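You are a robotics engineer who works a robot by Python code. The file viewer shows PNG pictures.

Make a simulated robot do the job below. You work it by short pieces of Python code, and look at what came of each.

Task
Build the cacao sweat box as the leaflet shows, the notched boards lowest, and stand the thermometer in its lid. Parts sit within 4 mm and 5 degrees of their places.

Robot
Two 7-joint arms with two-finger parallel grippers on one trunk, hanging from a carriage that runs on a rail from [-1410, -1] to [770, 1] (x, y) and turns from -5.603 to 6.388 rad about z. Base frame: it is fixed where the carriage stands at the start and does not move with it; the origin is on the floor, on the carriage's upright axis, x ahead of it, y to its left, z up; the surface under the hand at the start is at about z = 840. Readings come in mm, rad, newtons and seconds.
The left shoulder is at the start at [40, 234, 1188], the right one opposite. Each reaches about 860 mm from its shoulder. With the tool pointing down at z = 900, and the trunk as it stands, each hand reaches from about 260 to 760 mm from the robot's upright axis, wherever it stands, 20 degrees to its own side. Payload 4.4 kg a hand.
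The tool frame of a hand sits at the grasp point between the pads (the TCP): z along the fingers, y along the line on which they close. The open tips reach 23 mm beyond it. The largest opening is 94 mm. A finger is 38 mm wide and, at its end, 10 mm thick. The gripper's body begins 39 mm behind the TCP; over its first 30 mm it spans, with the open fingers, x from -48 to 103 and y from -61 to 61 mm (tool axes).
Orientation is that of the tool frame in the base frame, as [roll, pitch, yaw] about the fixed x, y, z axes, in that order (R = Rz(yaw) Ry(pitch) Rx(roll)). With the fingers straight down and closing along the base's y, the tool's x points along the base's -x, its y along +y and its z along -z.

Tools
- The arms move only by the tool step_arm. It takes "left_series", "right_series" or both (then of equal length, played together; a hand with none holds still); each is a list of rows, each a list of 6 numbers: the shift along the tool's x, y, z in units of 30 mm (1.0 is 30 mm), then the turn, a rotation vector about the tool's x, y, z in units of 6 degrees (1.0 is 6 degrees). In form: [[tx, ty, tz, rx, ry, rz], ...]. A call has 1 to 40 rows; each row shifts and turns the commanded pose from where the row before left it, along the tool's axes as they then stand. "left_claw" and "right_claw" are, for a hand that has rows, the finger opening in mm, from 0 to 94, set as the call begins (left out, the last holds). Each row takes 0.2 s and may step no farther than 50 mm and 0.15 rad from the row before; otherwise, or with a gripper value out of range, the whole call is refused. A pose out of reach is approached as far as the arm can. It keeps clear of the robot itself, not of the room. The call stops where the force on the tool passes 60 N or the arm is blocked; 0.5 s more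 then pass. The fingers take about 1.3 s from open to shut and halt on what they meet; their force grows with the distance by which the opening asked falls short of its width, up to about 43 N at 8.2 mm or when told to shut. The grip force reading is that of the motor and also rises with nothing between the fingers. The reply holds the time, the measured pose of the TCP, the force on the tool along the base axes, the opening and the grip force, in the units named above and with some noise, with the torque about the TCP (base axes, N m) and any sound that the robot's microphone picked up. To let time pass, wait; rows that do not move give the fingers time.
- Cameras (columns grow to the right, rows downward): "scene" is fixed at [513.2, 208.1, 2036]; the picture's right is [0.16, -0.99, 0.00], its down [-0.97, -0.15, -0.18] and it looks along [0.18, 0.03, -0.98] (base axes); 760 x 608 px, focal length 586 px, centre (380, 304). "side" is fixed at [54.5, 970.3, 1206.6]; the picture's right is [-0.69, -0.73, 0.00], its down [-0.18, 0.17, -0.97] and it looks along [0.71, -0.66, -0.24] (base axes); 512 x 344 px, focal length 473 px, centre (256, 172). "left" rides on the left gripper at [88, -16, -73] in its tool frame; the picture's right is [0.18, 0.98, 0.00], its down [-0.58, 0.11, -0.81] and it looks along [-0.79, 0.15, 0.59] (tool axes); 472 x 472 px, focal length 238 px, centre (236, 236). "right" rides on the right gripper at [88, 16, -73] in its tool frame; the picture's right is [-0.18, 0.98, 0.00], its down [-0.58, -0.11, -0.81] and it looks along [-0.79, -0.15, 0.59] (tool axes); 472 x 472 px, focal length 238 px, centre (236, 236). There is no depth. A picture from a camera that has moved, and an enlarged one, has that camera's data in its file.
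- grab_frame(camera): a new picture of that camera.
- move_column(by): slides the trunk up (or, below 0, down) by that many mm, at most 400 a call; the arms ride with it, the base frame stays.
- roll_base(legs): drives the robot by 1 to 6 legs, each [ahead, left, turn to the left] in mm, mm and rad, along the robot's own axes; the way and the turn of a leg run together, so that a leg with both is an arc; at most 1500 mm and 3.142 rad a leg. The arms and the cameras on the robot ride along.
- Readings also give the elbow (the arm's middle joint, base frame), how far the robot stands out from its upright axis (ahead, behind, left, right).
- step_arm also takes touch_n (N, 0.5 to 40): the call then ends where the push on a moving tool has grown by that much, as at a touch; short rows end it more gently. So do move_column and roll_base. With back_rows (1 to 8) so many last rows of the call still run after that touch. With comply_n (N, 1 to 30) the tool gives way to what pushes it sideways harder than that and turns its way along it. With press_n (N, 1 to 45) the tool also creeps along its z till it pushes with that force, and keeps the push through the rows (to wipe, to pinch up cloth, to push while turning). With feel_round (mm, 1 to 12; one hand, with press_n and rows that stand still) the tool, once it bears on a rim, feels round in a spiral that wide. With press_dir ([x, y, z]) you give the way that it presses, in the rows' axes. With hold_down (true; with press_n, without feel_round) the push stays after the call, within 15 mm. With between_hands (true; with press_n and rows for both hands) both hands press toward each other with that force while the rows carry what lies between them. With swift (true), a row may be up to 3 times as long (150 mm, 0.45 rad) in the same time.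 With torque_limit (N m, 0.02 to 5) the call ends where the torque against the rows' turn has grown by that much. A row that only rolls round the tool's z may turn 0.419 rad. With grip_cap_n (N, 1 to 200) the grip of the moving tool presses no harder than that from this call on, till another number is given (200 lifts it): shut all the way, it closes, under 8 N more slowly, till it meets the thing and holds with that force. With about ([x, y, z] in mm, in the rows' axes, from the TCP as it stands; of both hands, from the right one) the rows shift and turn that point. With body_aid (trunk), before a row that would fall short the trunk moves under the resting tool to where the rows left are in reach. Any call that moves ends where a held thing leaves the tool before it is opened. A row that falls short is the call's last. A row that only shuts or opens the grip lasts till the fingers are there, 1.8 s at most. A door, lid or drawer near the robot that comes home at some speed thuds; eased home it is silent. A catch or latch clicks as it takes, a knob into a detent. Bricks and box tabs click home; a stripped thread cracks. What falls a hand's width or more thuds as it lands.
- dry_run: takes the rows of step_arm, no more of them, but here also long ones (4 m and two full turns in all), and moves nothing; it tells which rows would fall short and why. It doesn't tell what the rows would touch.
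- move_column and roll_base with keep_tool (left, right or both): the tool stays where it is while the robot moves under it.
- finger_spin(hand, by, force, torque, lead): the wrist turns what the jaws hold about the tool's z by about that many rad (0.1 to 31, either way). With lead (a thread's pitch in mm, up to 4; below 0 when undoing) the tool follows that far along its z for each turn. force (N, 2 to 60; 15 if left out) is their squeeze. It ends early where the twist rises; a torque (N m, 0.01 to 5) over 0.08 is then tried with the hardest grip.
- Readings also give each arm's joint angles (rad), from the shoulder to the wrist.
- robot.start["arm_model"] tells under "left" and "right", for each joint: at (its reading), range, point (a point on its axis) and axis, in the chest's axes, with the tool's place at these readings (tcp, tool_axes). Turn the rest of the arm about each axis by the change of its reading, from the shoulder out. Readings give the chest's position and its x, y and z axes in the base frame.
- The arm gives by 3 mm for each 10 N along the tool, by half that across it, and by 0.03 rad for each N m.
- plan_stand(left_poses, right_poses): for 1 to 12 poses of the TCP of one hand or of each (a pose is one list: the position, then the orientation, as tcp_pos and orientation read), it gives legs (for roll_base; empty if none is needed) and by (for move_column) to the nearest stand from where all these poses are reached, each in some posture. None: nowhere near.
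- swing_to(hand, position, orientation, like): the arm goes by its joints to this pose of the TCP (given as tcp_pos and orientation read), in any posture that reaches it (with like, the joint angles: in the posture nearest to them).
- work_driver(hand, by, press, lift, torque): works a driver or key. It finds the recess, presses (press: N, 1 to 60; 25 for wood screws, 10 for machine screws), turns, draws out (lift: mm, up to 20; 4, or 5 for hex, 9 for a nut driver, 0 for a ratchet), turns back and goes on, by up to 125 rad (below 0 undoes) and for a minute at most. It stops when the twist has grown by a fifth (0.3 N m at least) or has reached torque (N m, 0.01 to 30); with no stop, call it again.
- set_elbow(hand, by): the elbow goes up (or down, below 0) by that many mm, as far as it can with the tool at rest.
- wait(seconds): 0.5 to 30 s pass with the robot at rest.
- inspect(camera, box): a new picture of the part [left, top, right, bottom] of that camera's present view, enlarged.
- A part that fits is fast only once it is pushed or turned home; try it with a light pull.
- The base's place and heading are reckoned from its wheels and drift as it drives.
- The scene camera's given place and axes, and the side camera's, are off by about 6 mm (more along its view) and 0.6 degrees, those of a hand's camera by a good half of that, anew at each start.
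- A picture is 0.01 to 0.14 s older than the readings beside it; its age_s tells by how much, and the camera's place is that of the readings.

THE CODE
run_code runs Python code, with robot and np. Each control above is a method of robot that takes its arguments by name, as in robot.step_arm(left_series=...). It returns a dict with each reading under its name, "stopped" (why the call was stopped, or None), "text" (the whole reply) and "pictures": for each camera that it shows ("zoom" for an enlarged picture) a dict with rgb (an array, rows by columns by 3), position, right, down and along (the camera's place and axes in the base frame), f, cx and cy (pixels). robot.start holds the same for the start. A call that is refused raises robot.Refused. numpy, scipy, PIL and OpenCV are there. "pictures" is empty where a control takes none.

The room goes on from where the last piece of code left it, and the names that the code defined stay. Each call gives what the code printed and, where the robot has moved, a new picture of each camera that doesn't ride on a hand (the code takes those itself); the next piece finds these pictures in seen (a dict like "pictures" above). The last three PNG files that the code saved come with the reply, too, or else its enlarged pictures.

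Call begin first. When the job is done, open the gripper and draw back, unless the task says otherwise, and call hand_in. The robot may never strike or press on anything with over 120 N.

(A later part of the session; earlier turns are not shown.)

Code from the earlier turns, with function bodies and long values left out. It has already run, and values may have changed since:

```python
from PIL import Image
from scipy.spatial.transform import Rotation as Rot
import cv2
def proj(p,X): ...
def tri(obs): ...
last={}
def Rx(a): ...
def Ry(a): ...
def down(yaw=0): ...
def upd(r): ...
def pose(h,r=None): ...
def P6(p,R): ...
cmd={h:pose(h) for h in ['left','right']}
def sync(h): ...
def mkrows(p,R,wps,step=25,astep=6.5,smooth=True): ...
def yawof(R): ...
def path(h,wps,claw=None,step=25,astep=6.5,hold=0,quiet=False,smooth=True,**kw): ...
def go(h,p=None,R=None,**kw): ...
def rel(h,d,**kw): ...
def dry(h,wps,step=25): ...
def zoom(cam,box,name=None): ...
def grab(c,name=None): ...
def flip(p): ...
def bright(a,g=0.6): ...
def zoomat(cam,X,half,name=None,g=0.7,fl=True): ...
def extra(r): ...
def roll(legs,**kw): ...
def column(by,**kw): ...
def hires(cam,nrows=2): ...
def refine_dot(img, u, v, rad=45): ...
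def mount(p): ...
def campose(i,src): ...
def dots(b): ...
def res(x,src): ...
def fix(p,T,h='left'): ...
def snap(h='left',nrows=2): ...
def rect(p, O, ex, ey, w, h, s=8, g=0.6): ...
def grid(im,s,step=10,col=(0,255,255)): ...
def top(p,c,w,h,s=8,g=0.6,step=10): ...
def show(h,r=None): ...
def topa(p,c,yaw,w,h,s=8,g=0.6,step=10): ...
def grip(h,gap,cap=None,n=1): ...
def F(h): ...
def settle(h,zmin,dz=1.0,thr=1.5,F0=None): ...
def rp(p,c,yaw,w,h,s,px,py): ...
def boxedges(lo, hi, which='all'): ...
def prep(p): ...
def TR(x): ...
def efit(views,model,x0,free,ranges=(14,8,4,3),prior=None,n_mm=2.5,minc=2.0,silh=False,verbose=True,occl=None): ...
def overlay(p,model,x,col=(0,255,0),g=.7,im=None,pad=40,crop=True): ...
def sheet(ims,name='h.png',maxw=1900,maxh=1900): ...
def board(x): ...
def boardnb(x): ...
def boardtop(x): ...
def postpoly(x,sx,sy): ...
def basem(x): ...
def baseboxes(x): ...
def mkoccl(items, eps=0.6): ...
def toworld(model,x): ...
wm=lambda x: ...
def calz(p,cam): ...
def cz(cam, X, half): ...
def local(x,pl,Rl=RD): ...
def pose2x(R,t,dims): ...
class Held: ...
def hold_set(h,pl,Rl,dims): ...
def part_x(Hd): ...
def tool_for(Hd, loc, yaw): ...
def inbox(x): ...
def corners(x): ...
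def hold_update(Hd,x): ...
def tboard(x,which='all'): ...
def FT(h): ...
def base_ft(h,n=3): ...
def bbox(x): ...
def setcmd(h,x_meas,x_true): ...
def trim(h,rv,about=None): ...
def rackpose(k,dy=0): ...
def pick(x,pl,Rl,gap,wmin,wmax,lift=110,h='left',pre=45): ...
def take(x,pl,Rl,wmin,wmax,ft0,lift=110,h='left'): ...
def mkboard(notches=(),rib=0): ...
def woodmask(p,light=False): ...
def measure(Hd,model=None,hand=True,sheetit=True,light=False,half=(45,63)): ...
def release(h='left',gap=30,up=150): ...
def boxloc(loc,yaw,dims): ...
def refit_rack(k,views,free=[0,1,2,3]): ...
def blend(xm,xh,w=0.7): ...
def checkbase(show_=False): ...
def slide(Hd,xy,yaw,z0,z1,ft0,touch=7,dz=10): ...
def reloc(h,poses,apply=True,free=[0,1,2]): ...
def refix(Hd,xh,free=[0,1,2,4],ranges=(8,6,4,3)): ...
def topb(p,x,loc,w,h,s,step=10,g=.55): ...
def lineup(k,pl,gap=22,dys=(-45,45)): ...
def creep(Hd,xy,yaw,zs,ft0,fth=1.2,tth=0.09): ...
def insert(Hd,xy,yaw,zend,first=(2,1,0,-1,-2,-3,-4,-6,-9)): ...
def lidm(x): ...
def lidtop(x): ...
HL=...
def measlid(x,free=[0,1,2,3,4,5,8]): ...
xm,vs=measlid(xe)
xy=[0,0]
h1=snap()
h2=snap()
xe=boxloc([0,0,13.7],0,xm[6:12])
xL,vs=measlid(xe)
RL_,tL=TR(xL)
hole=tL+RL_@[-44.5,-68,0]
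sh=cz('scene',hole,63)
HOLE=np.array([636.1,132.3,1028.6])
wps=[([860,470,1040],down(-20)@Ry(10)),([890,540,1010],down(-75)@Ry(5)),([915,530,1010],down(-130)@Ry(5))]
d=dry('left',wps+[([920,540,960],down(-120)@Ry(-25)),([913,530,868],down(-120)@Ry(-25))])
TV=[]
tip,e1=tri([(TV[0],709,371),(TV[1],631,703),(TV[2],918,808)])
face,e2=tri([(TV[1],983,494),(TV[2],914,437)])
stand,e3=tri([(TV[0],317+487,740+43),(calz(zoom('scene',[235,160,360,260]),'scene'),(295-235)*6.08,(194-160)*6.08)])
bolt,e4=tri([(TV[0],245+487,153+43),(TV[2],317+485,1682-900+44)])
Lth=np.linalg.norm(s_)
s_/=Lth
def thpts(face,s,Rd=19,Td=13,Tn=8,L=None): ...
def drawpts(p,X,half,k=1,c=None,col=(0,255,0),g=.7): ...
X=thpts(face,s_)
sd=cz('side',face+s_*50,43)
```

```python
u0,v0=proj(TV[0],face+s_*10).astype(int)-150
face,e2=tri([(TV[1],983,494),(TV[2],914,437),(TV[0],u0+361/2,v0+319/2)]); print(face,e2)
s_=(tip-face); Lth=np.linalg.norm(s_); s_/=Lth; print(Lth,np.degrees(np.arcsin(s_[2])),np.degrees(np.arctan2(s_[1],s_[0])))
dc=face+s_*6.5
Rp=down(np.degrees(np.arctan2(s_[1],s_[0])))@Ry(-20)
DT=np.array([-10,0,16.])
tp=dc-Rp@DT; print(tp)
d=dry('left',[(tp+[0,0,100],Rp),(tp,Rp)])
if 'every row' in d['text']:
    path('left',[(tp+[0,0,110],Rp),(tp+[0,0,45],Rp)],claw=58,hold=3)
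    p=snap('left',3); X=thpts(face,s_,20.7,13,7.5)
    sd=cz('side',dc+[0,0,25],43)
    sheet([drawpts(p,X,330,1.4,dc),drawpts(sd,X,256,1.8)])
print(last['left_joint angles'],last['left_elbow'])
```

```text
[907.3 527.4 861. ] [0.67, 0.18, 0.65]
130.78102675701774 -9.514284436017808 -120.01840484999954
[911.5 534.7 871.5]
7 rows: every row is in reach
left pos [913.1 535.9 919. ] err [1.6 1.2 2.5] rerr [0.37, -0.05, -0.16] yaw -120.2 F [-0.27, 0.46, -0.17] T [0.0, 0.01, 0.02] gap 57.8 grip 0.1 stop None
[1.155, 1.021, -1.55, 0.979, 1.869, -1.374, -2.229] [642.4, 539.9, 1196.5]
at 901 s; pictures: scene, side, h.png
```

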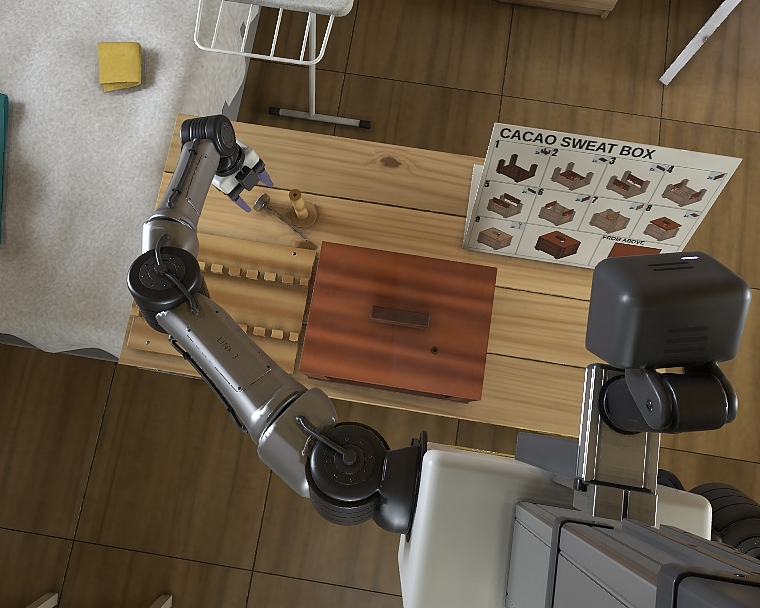

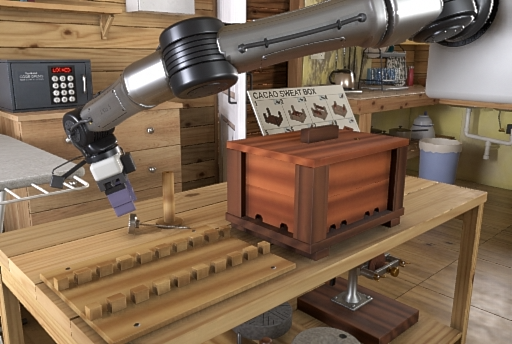

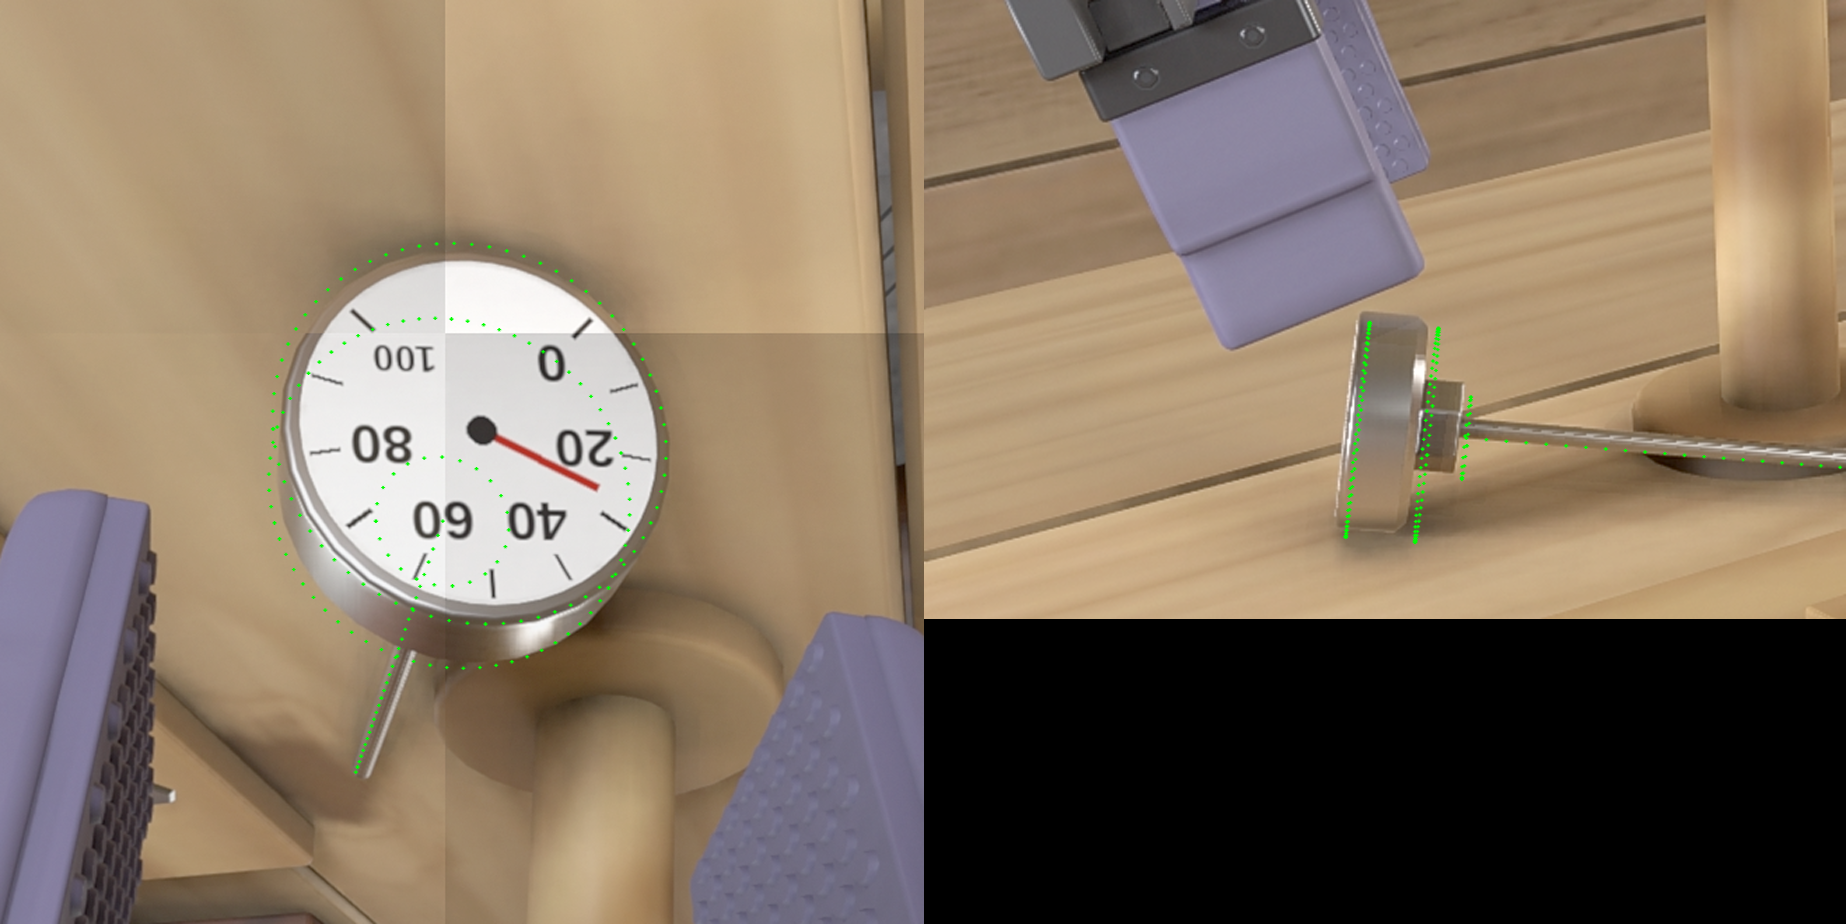

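```python
tp=tp+Rp[:,1]*0.5
ft0=base_ft('left',2)
r=go('left',tp+[0,0,5],Rp,touch_n=3,step=6,hold=2)
if not r['stopped']:
    for dz in (3,1.5,0):
        go('left',tp+[0,0,dz],Rp,hold=4,quiet=True); dd=FT('left')-ft0; print(dz,np.round(dd,2).tolist())
        if dd[2]>1: break
p=snap('left',3); sd=cz('side',dc+[0,0,10],43)
sheet([drawpts(p,X,400,1.1,dc),cv2.resize(bright(sd['rgb'],.7),None,fx=1.9,fy=1.9,interpolation=cv2.INTER_CUBIC)])
```

```text
left pos [911.8 534.7 879.3] err [-0.1  0.3  2.8] rerr [0.37, -0.05, -0.16] yaw -120.2 F [-0.12, -0.21, -0.05] T [0.0, -0.02, 0.04] gap 57.8 grip 0.0 stop None
3 [-0.12, 0.34, -0.07, 0.03, 0.01, -0.03]
1.5 [-0.28, 0.05, -0.43, 0.0, 0.0, 0.06]
0 [-0.06, 0.35, -0.27, 0.0, 0.0, -0.04]
at 908 s; pictures: scene, side, h.png
```

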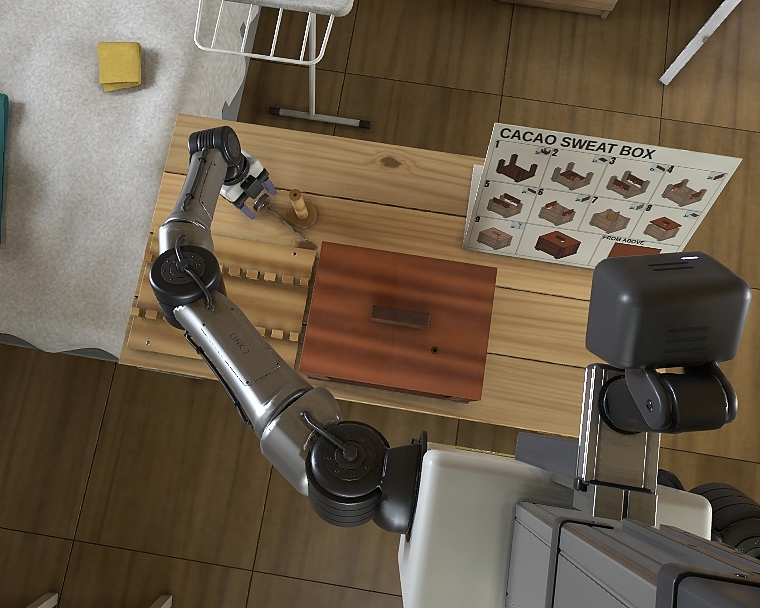

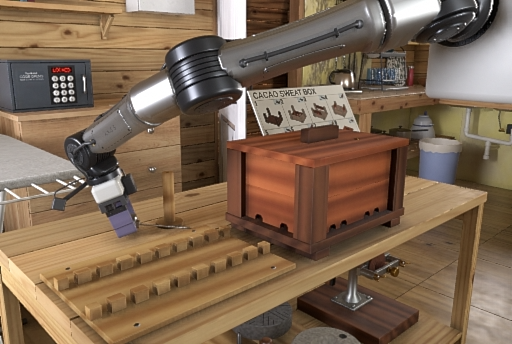

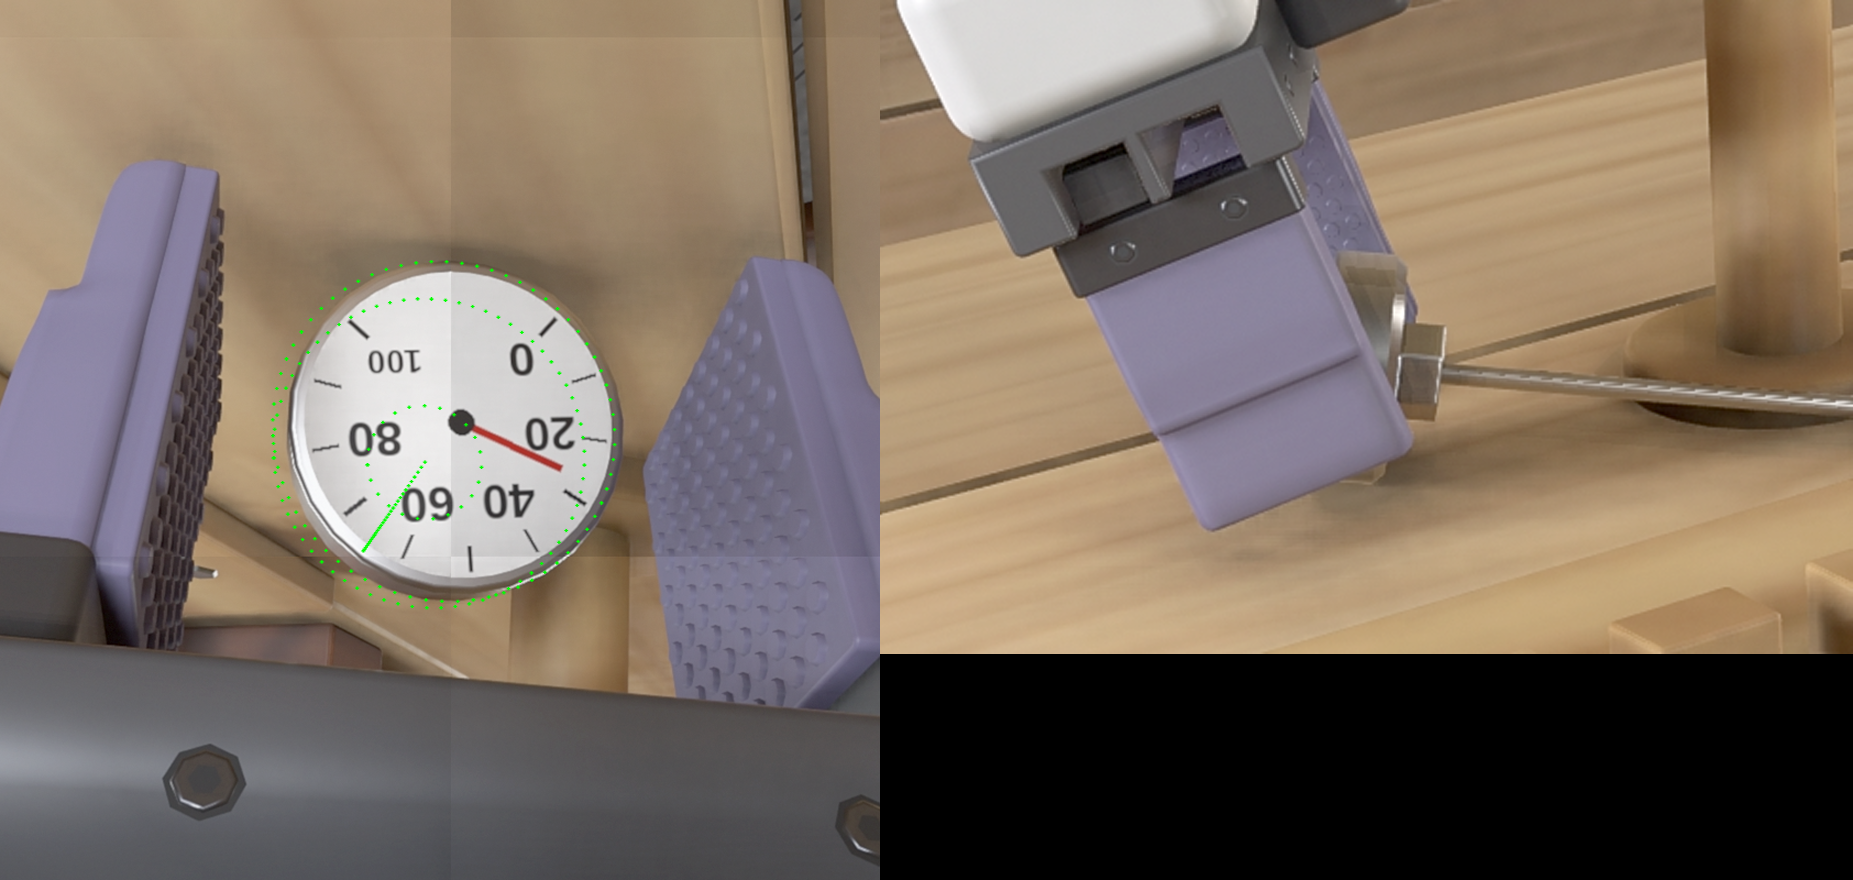

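```python
f0=base_ft('left',2); print(f0.round(2))
r=grip('left',0,30)
print(FT('left').round(2))
a=cz('side',dc,50); b=cz('scene',dc,63); c=grab('left')
sheet([cv2.resize(bright(np.asarray(a['rgb']),.7),None,fx=900/a['rgb'].shape[1],fy=900/a['rgb'].shape[1]),cv2.resize(bright(np.asarray(b['rgb']),.7),None,fx=900/b['rgb'].shape[1],fy=900/b['rgb'].shape[1]),cv2.resize(np.asarray(c['rgb']),None,fx=2,fy=2)])
```

```text
[ 0.2  0.1 -0.1  0.   0.  -0. ]
left pos [912.9 536.6 875. ] err [1.  2.2 3.5] rerr [-0.17, -0.19, -0.07] yaw -120.1 F [-0.29, -0.02, -0.04] T [0.02, 0.01, 0.0] gap 40.1 grip 26.7 stop None
[-0.3 -0.  -0.   0.   0.   0. ]
at 912 s; pictures: scene, side, h.png
```

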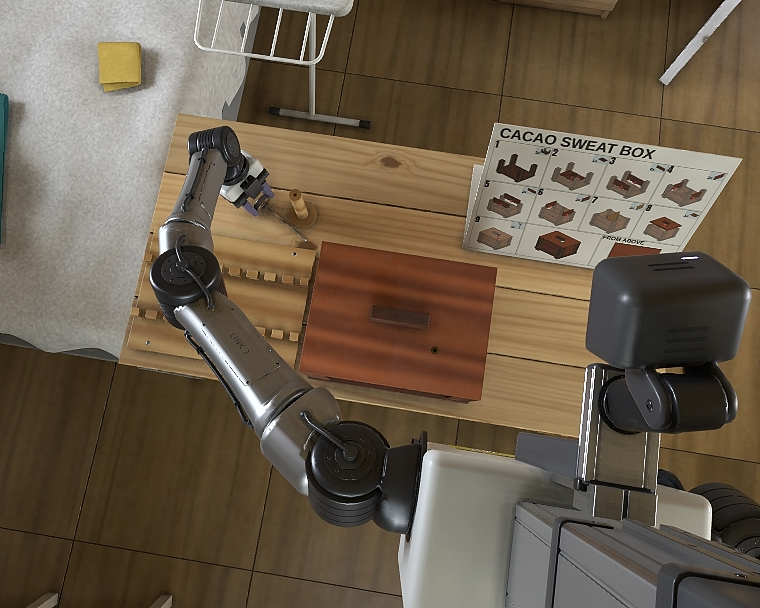

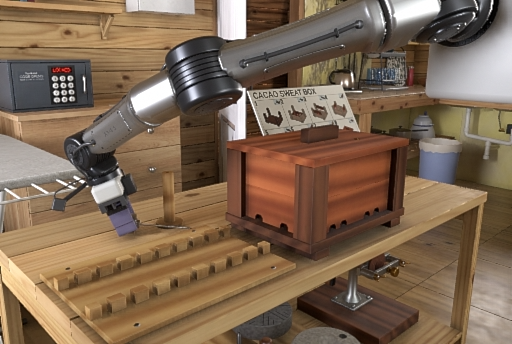

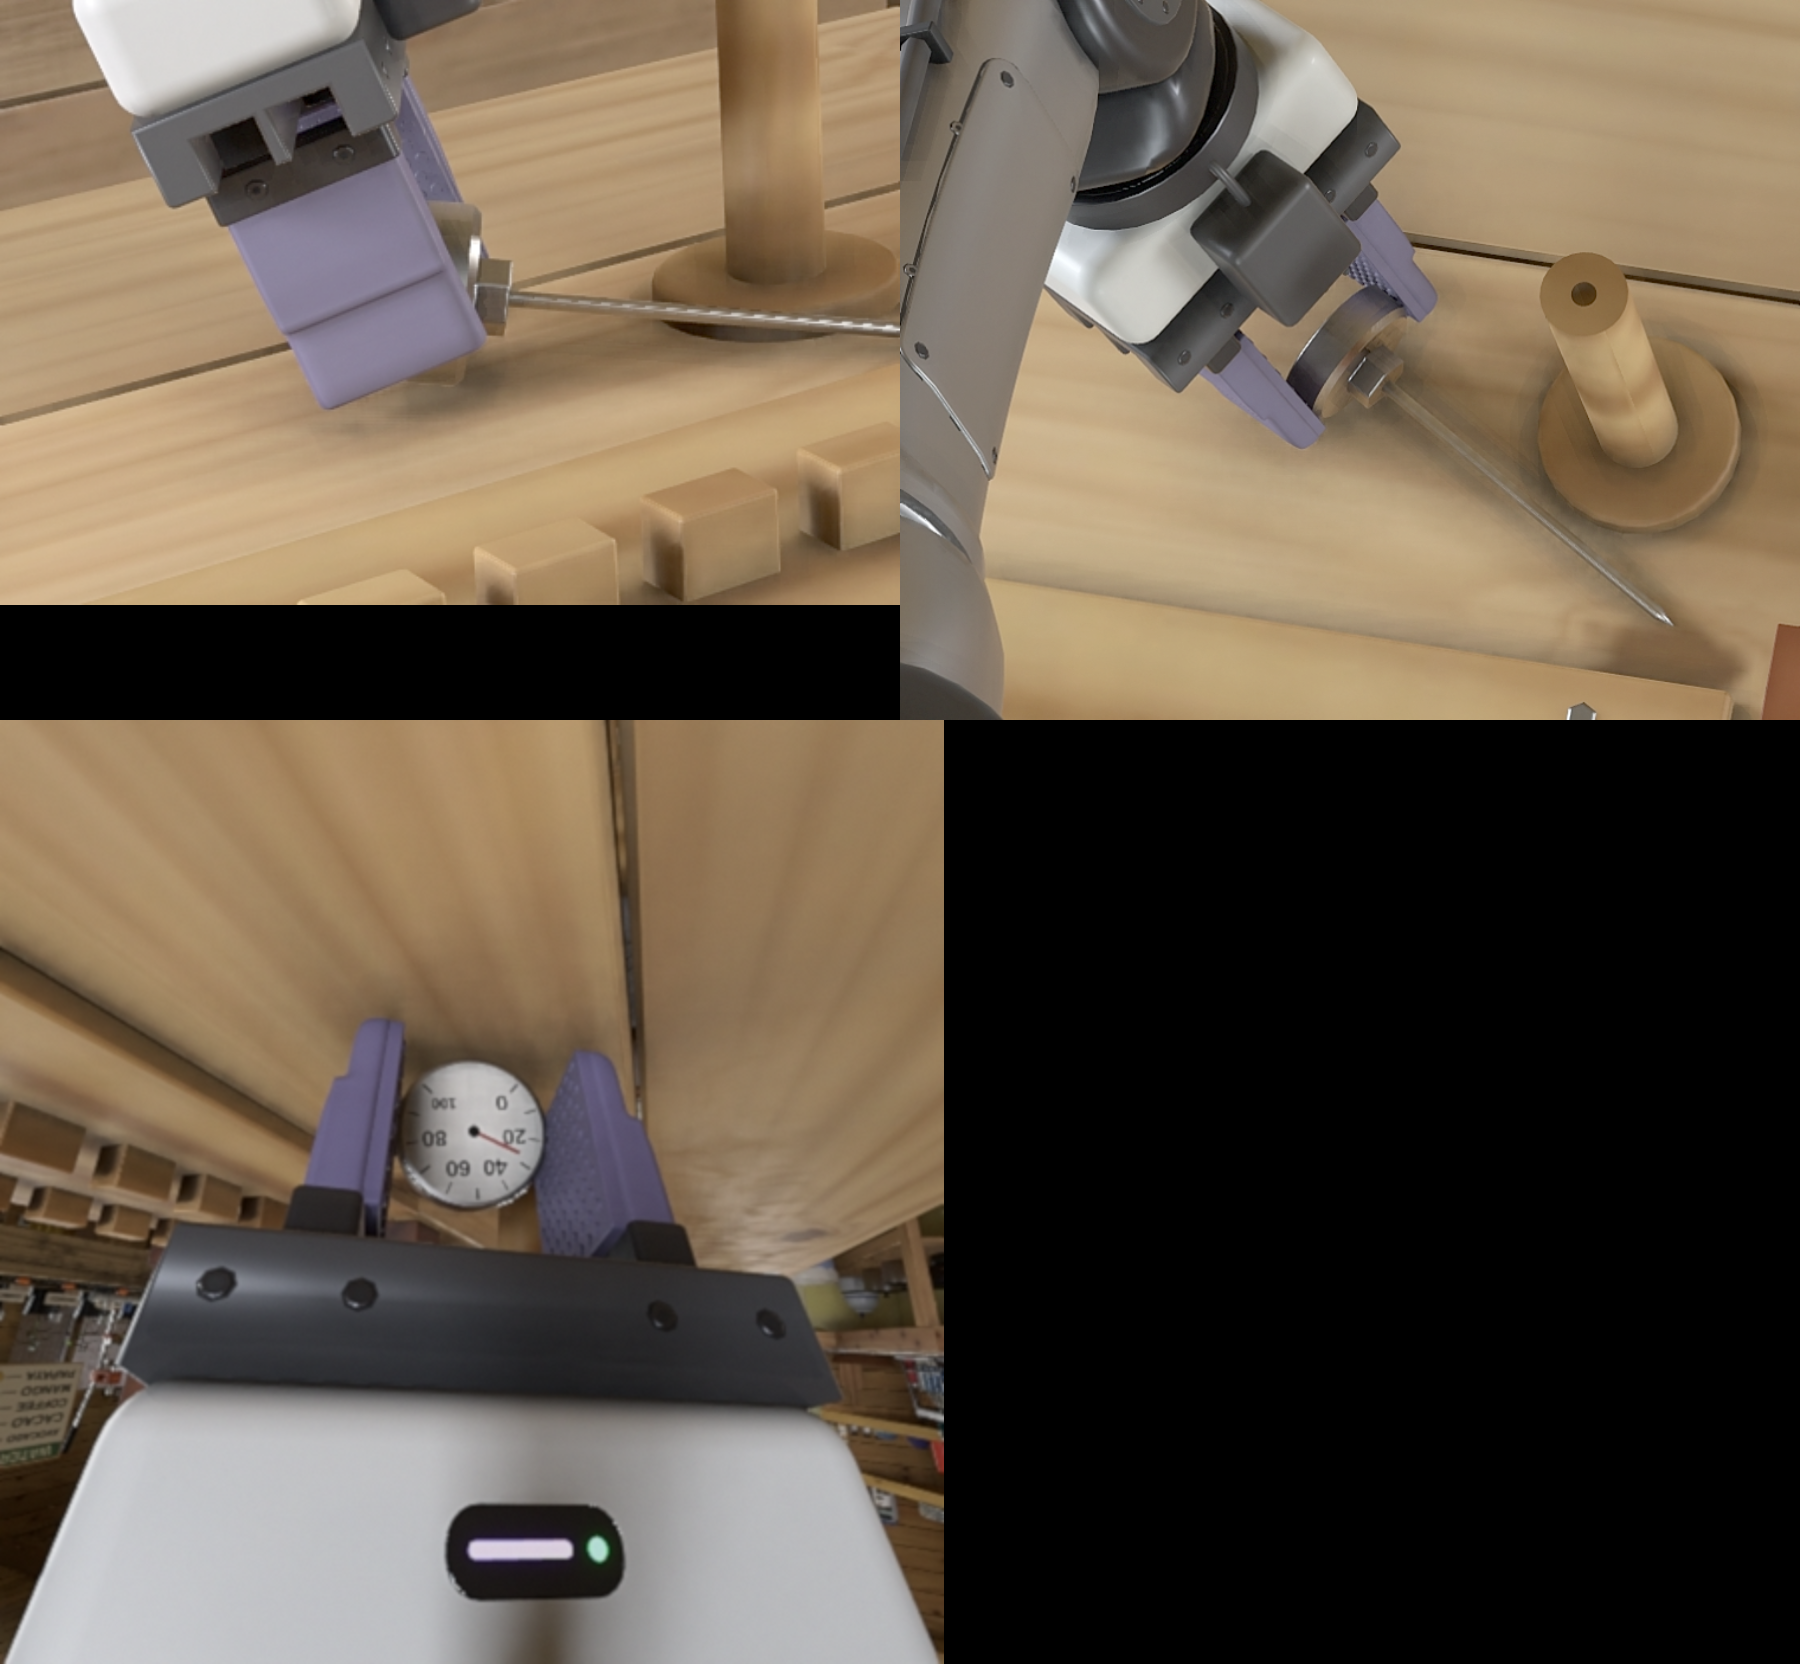

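```python
pg0=cmd['left'][0].copy(); Rg0=cmd['left'][1].copy()
s0=cz('side',(face+tip)/2,60); t0=cz('scene',(face+tip)/2,63)
rel('left',[0,0,25],step=4,hold=2)
print(base_ft('left',2).round(2))
up=np.array([0,0,25.])
s1=cz('side',(face+tip)/2+up/2,60); t1=cz('scene',(face+tip)/2,63)
ims=[]
for p,off in((s0,0*up),(s1,up),(t0,0*up),(t1,up)):
    im=bright(np.asarray(p['rgb']),.7).copy()
    for u,v in proj(p,np.array([face+s_*d+off for d in (21,60,100,Lth)])): cv2.circle(im,(int(u),int(v)),3,(0,255,0),-1)
    ims.append(cv2.resize(im,None,fx=900/im.shape[1],fy=900/im.shape[1]))
sheet(ims)
```

```text
left pos [913.1 535.9 898.9] err [1.2 1.5 2.4] rerr [0.01, -0.23, -0.09] yaw -120.1 F [0.08, -0.2, -0.69] T [0.03, 0.02, 0.0] gap 40.1 grip 26.6 stop None
[-0.1  0.  -0.6  0.   0.  -0. ]
at 915 s; pictures: scene, side, h.png
```

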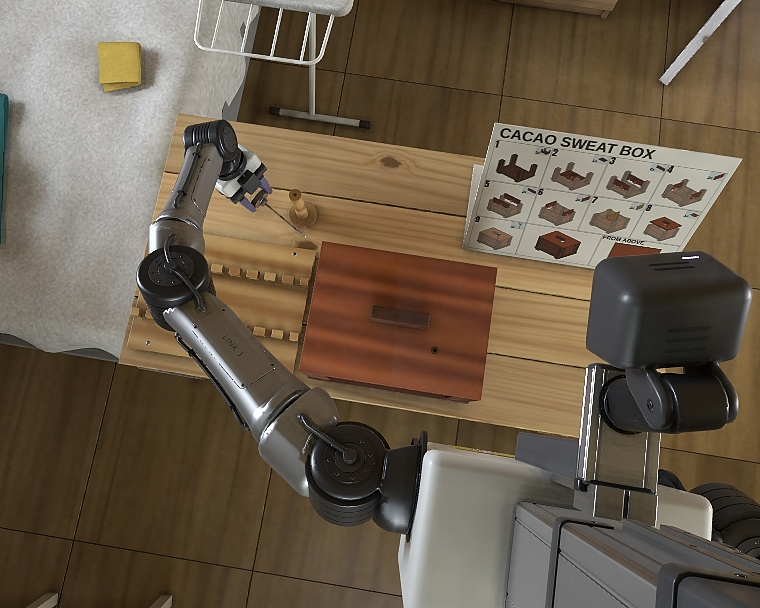

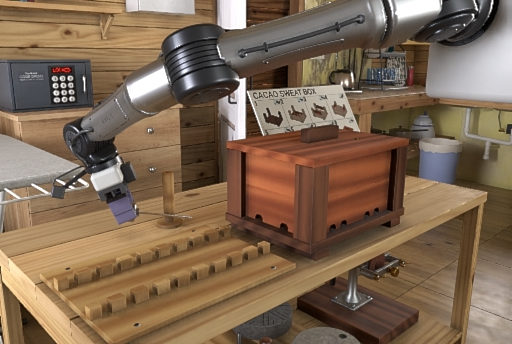

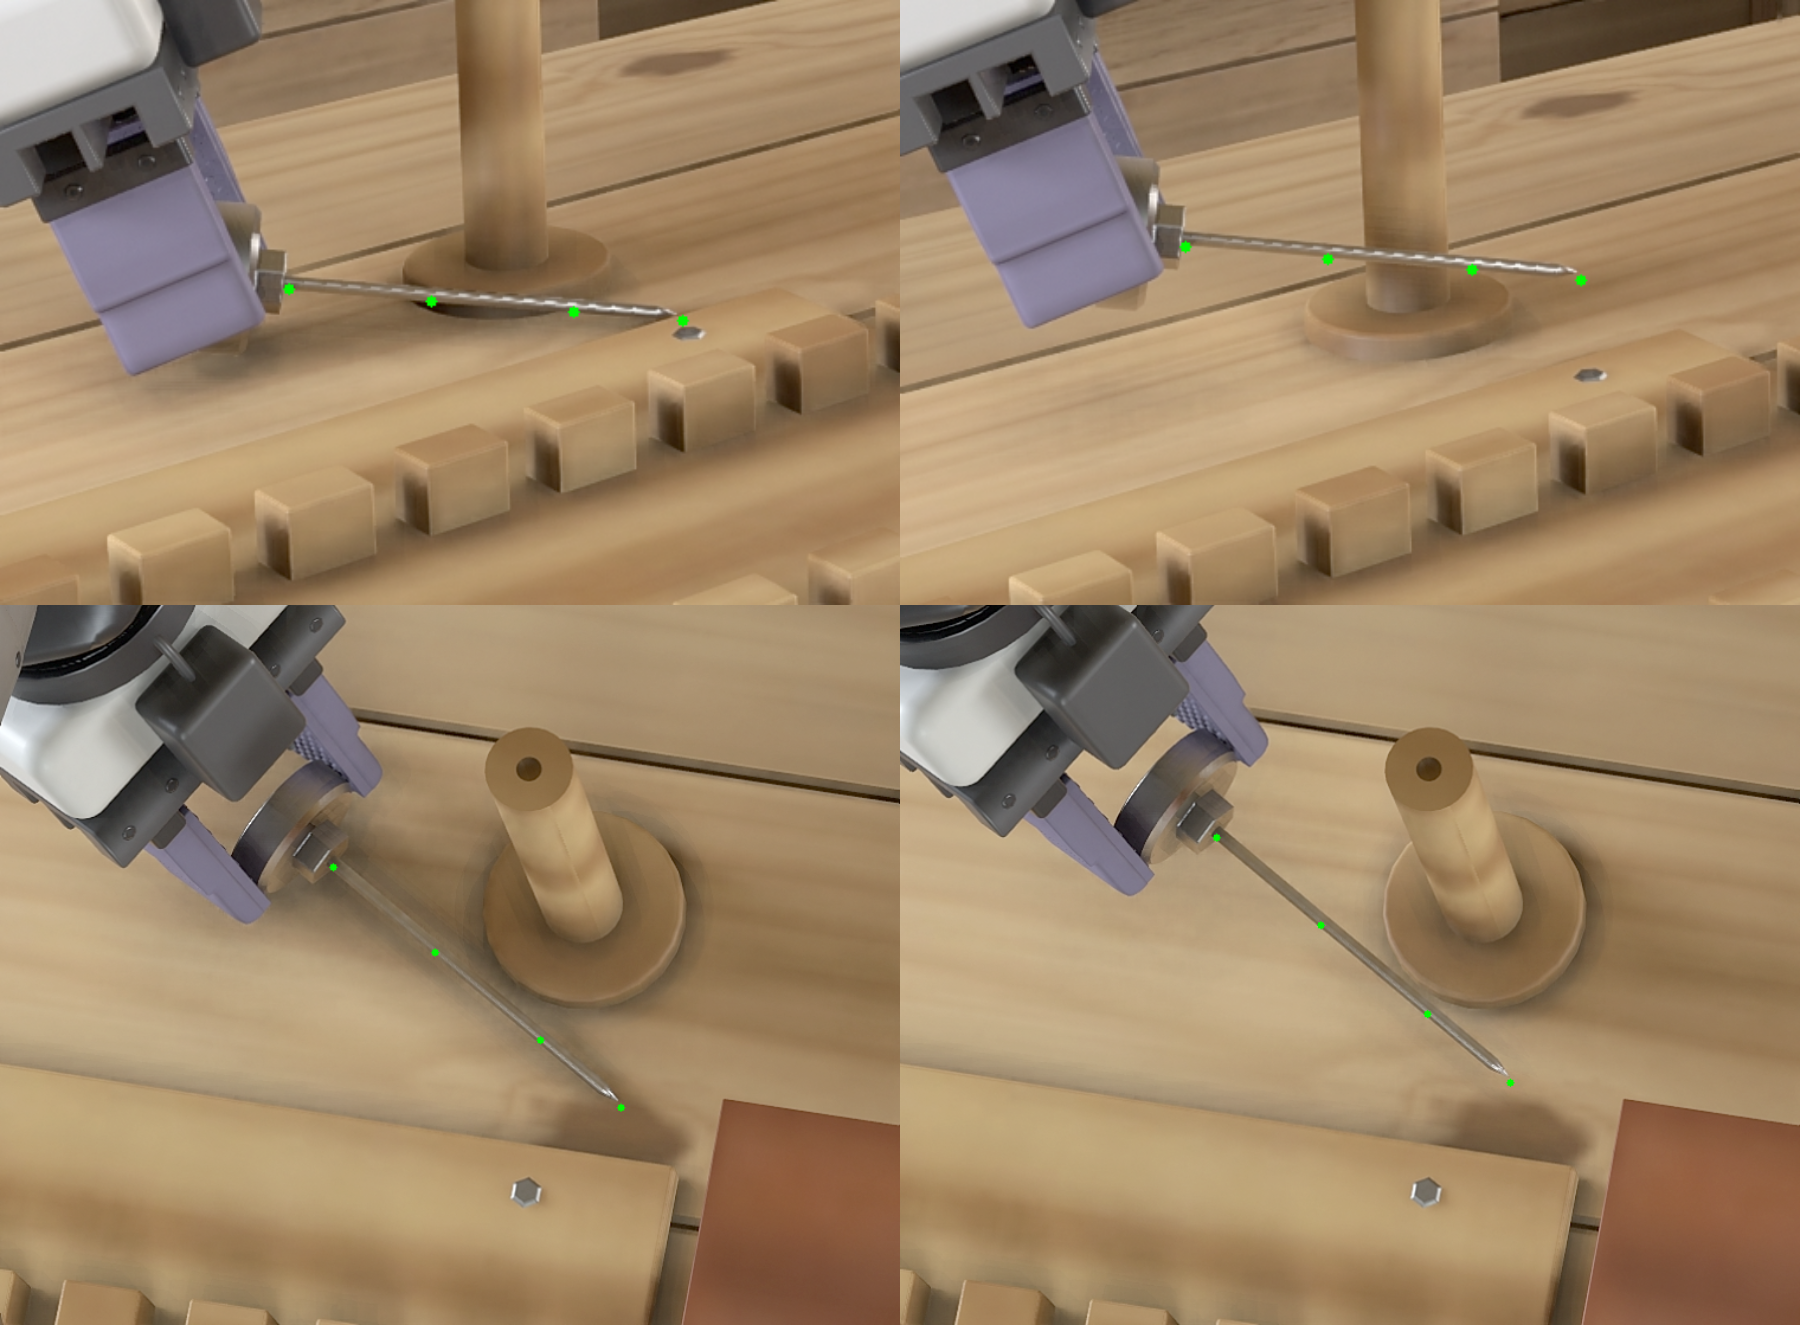

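```python
rel('left',[0,0,110],step=10,hold=0)
go('left',np.array([880,520,1180.]),step=15,hold=1)
print(last['left_joint angles'],last['left_elbow'])
sT=Rp.T@s_; print(sT, DT)
def Rth(head):
    # tool pose with stem vertical, fingers pointing (horizontally) along heading
    hv=np.array([np.cos(np.radians(head)),np.sin(np.radians(head)),0]); dn=np.array([0,0,-1.])
    zt=np.array([0,0,1.]); a=zt-(zt@sT)*sT; a/=np.linalg.norm(a)
    A=np.c_[sT,a,np.cross(sT,a)]; B=np.c_[dn,hv,np.cross(dn,hv)]
    return B@A.T
def rpy(R): return list(Rot.from_matrix(R).as_euler('xyz'))
for head in (20,0,-20,-40,-60,-90):
    R=Rth(head)
    ps=[list(HOLE+np.array([0,0,14+dz])-R@np.array(DT))+rpy(R) for dz in (0,70,140)]
    r=robot.plan_stand(left_poses=ps); print(head,np.round(ps[0],2),r['text'])
print(Rth(0).round(3)); print((down(-180)@Ry(60.5)).round(3))
```

```text
left pos [ 911.4  534.7 1007.8] err [-0.5  0.3  1.3] rerr [0.01, -0.23, -0.09] yaw -120.1 F [0.3, 0.4, -0.4] T [-0.02, -0.03, -0.03] gap 40.1 grip 26.7 stop None
left pos [ 880.   521.2 1181.7] err [0.  1.2 1.7] rerr [0.01, -0.23, -0.09] yaw -120.1 F [-0.4, 0.5, 0.1] T [0.03, 0.01, 0.01] gap 40.1 grip 26.6 stop None
[1.55, 1.253, -1.412, 1.388, 1.873, -1.827, -1.899] [586.9, 578.4, 1292.8]
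[-0.9 -0.   0.5] [-10.   0.  16.]
20 [ 627.6  129.2 1059.2    3.1   -1.1    0.3] legs: []
by: 300.0
0 [ 627.1  132.3 1059.2    3.1   -1.1    0. ] legs: []
by: 300.0
-20 [ 627.6  135.4 1059.2    3.1   -1.1   -0.3] legs: []
by: 300.0
-40 [ 629.2  138.1 1059.2    3.1   -1.1   -0.7] legs: []
by: 300.0
-60 [ 631.6  140.1 1059.2    3.1   -1.1   -1.1] legs: []
by: 300.0
-90 [ 636.1  141.3 1059.2    3.1   -1.1   -1.6] legs: [[-75.9, 0.3, 0.0]]
by: 0.0
[[ 0.5  0.   0.9]
 [ 0.  -1.   0. ]
 [ 0.9  0.  -0.5]]
[[ 0.5  0.   0.9]
 [ 0.  -1.   0. ]
 [ 0.9  0.  -0.5]]
at 922 s; pictures: scene, side
```

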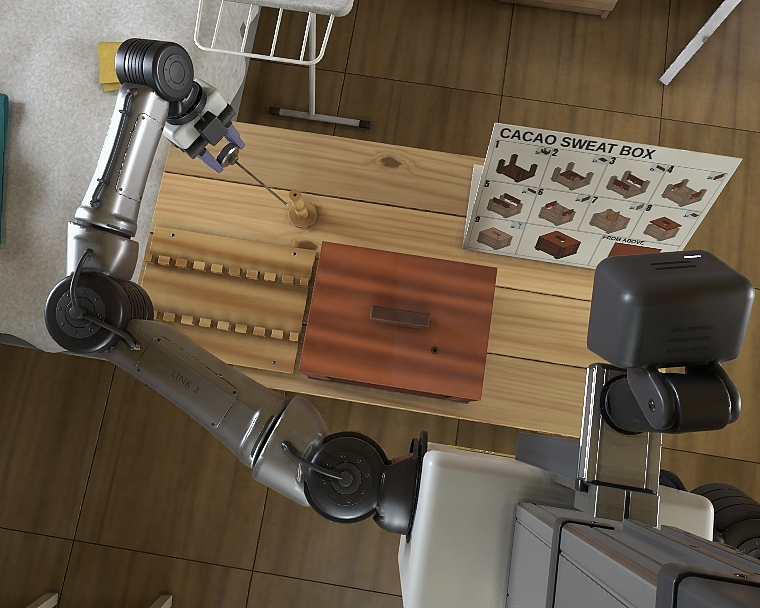

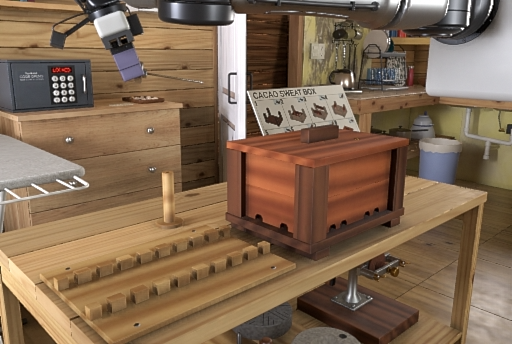

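```python
roll([[-350,0,0]])
DTv=np.array(DT,float)
R0=Rth(0)
def tcp_for(R,dz,H=None): return (HOLE if H is None else H)+np.array([0,0,14.+dz])-R@DTv
w1=(np.array([570,400,1220.]),down(-150)@Ry(10))
w2=(np.array([600,280,1240.]),down(-180)@Ry(40))
w3=(tcp_for(R0,170),R0)
w4=(tcp_for(R0,0),R0)
d=dry('left',[w1,w2,w3,w4])
print(d.keys())
```

```text
base [47.7, 2.7, -0.004] chest [48.0, 0.7, 1288.8] [1.0, -0.0001, -0.0003] stop None
left pos [ 530.4  520.1 1182.1] err [0. 0. 0.] rerr [-0.07, -0.12, -0.11] yaw -120.1 F [-1.4, 0.7, -0.2] T [0.02, -0.01, 0.01] gap 40.1 grip 26.7 stop None
right pos [ 348.3 -417.7 1291.1] err [0. 0. 0.] rerr [0.03, -0.0, -0.02] yaw -0.0 F [0.7, -1.2, 1.6] T [0.03, 0.0, -0.03] gap 93.8 grip 0.0 stop None
20 rows: every row is in reach
dict_keys(['stopped', 'text', 'every row is in reach', 'pictures'])
at 924 s; pictures: scene, side
```

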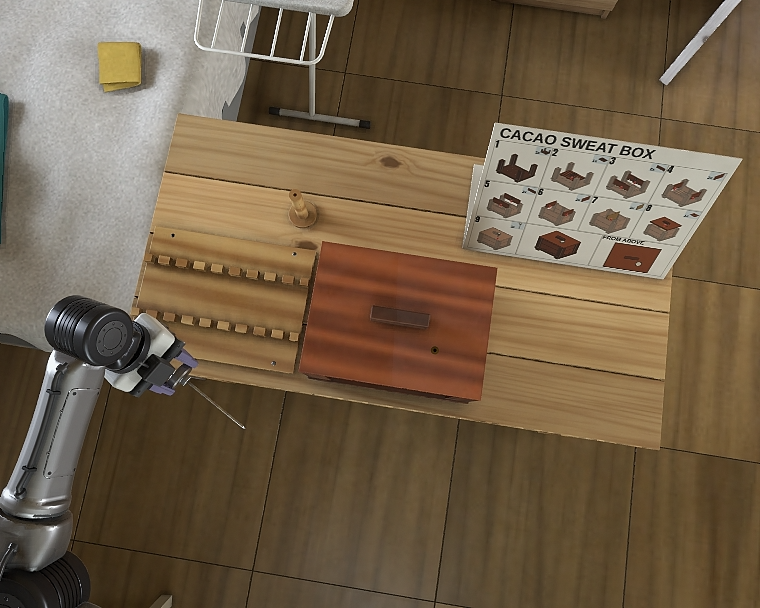

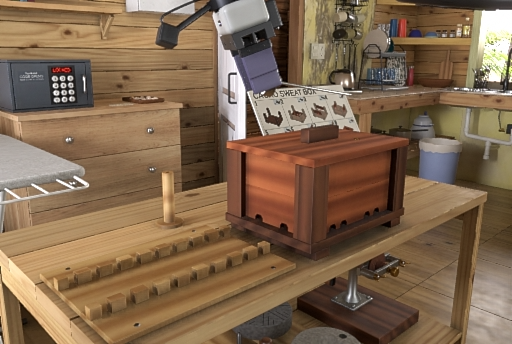

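```python
p,R=cmd['left']
def thw(p,R,D=None,s=None):
    D=DTv if D is None else D; s=sT if s is None else s
    c=p+R@D; sw=R@s; return c-6.5*sw, sw
fw,sw=thw(p,R)
mid=fw+sw*65
A1=cz('side',mid,70); B1=cz('scene',mid,63); P1=(p.copy(),R.copy())
ims=[]
for q in (A1,B1):
    im=bright(np.asarray(q['rgb']),.8).copy(); print(im.shape)
    for u,v in proj(q,np.array([fw+sw*d for d in (20.5,60,100,Lth)])): cv2.circle(im,(int(u),int(v)),2,(0,255,0),-1); print(round(u,1),round(v,1))
    ims.append(cv2.resize(im,None,fx=1.2,fy=1.2))
L=zoom('scene',[465,205,685,285])
ims.append(cv2.resize(np.asarray(L['rgb']),None,fx=2,fy=2,interpolation=cv2.INTER_CUBIC))
sheet(ims)
```

```text
(344, 512, 3)
145.1 153.7
243.9 170.1
340.9 186.2
413.6 198.2
(608, 760, 3)
236.8 188.0
363.6 291.0
491.6 395.0
589.7 474.6
at 924 s; pictures: h.png
```

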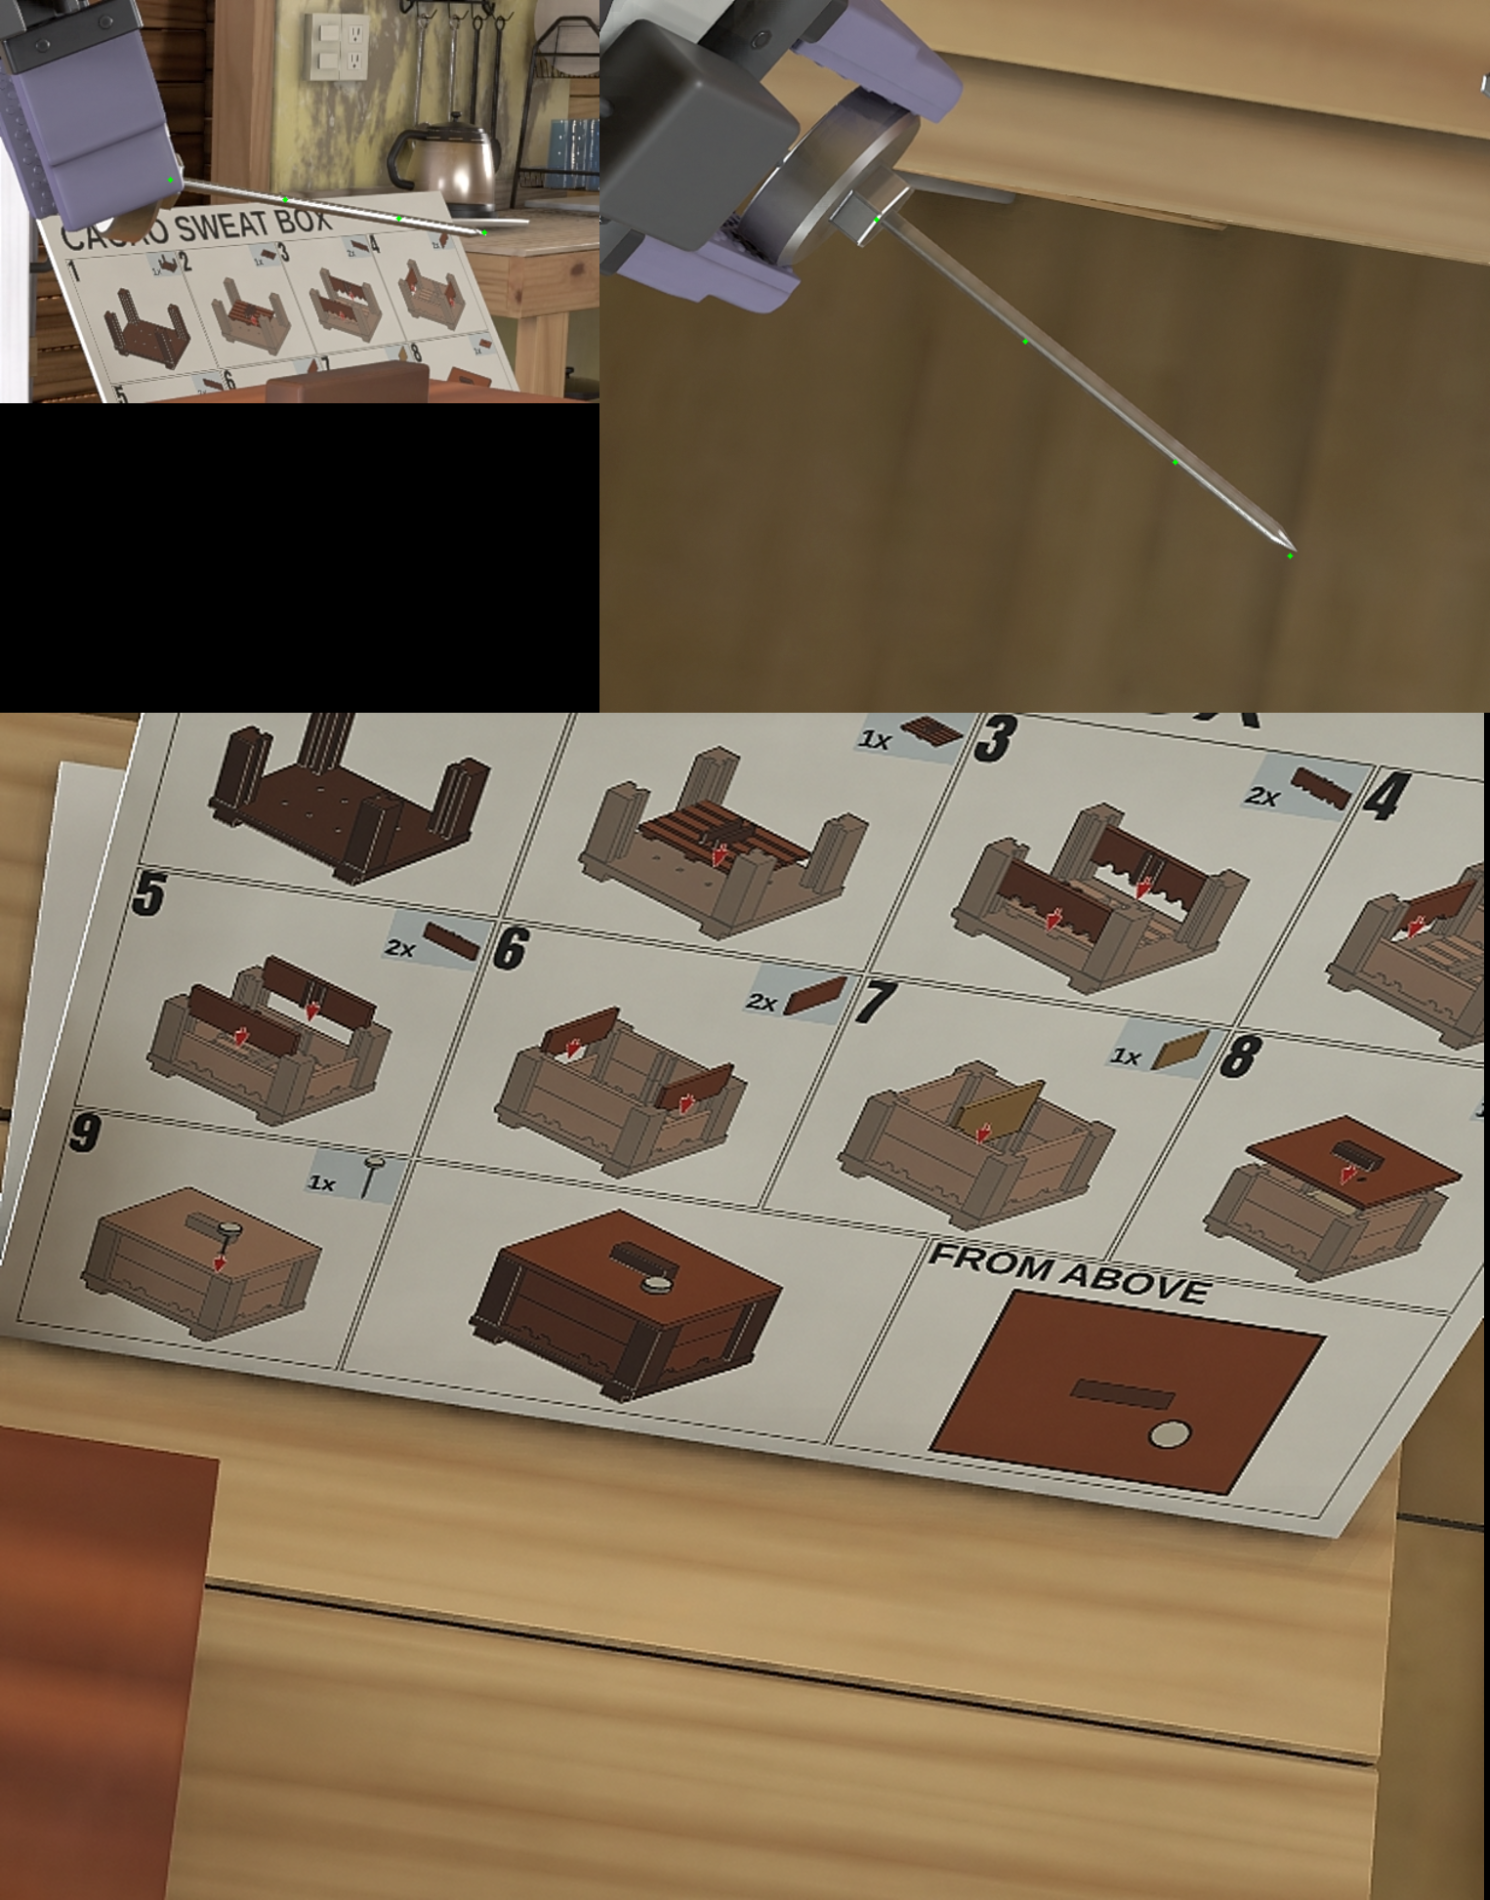

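```python
r=path('left',[w1,w2,w3],step=15,astep=4,hold=2)
print(last['left_joint angles'],last['left_elbow'])
p,R=cmd['left']; fw,sw=thw(p,R); print(fw,sw,fw+sw*Lth)
A2=cz('side',fw+sw*100,70)
im=bright(np.asarray(A2['rgb']),.8).copy()
for u,v in proj(A2,np.array([fw+sw*d for d in (20.5,60,100,Lth)]+[HOLE])): cv2.circle(im,(int(u),int(v)),1,(0,255,0),-1)
sheet([cv2.resize(im,None,fx=3,fy=3,interpolation=cv2.INTER_CUBIC)])
```

```text
left pos [ 626.5  133.3 1229.5] err [-0.6  1.   0.3] rerr [0.16, -0.13, -0.01] yaw 180.0 F [0.67, 0.19, -0.26] T [-0.01, 0.03, 0.0] gap 40.1 grip 26.9 stop None
[1.553, 0.682, -1.47, 2.077, 0.56, -1.461, -1.735] [396.6, 445.5, 1278.5]
[ 636.1  132.3 1219.1] [ 0.  0. -1.] [ 636.1  132.3 1088.3]
at 933 s; pictures: scene, side, h.png
```

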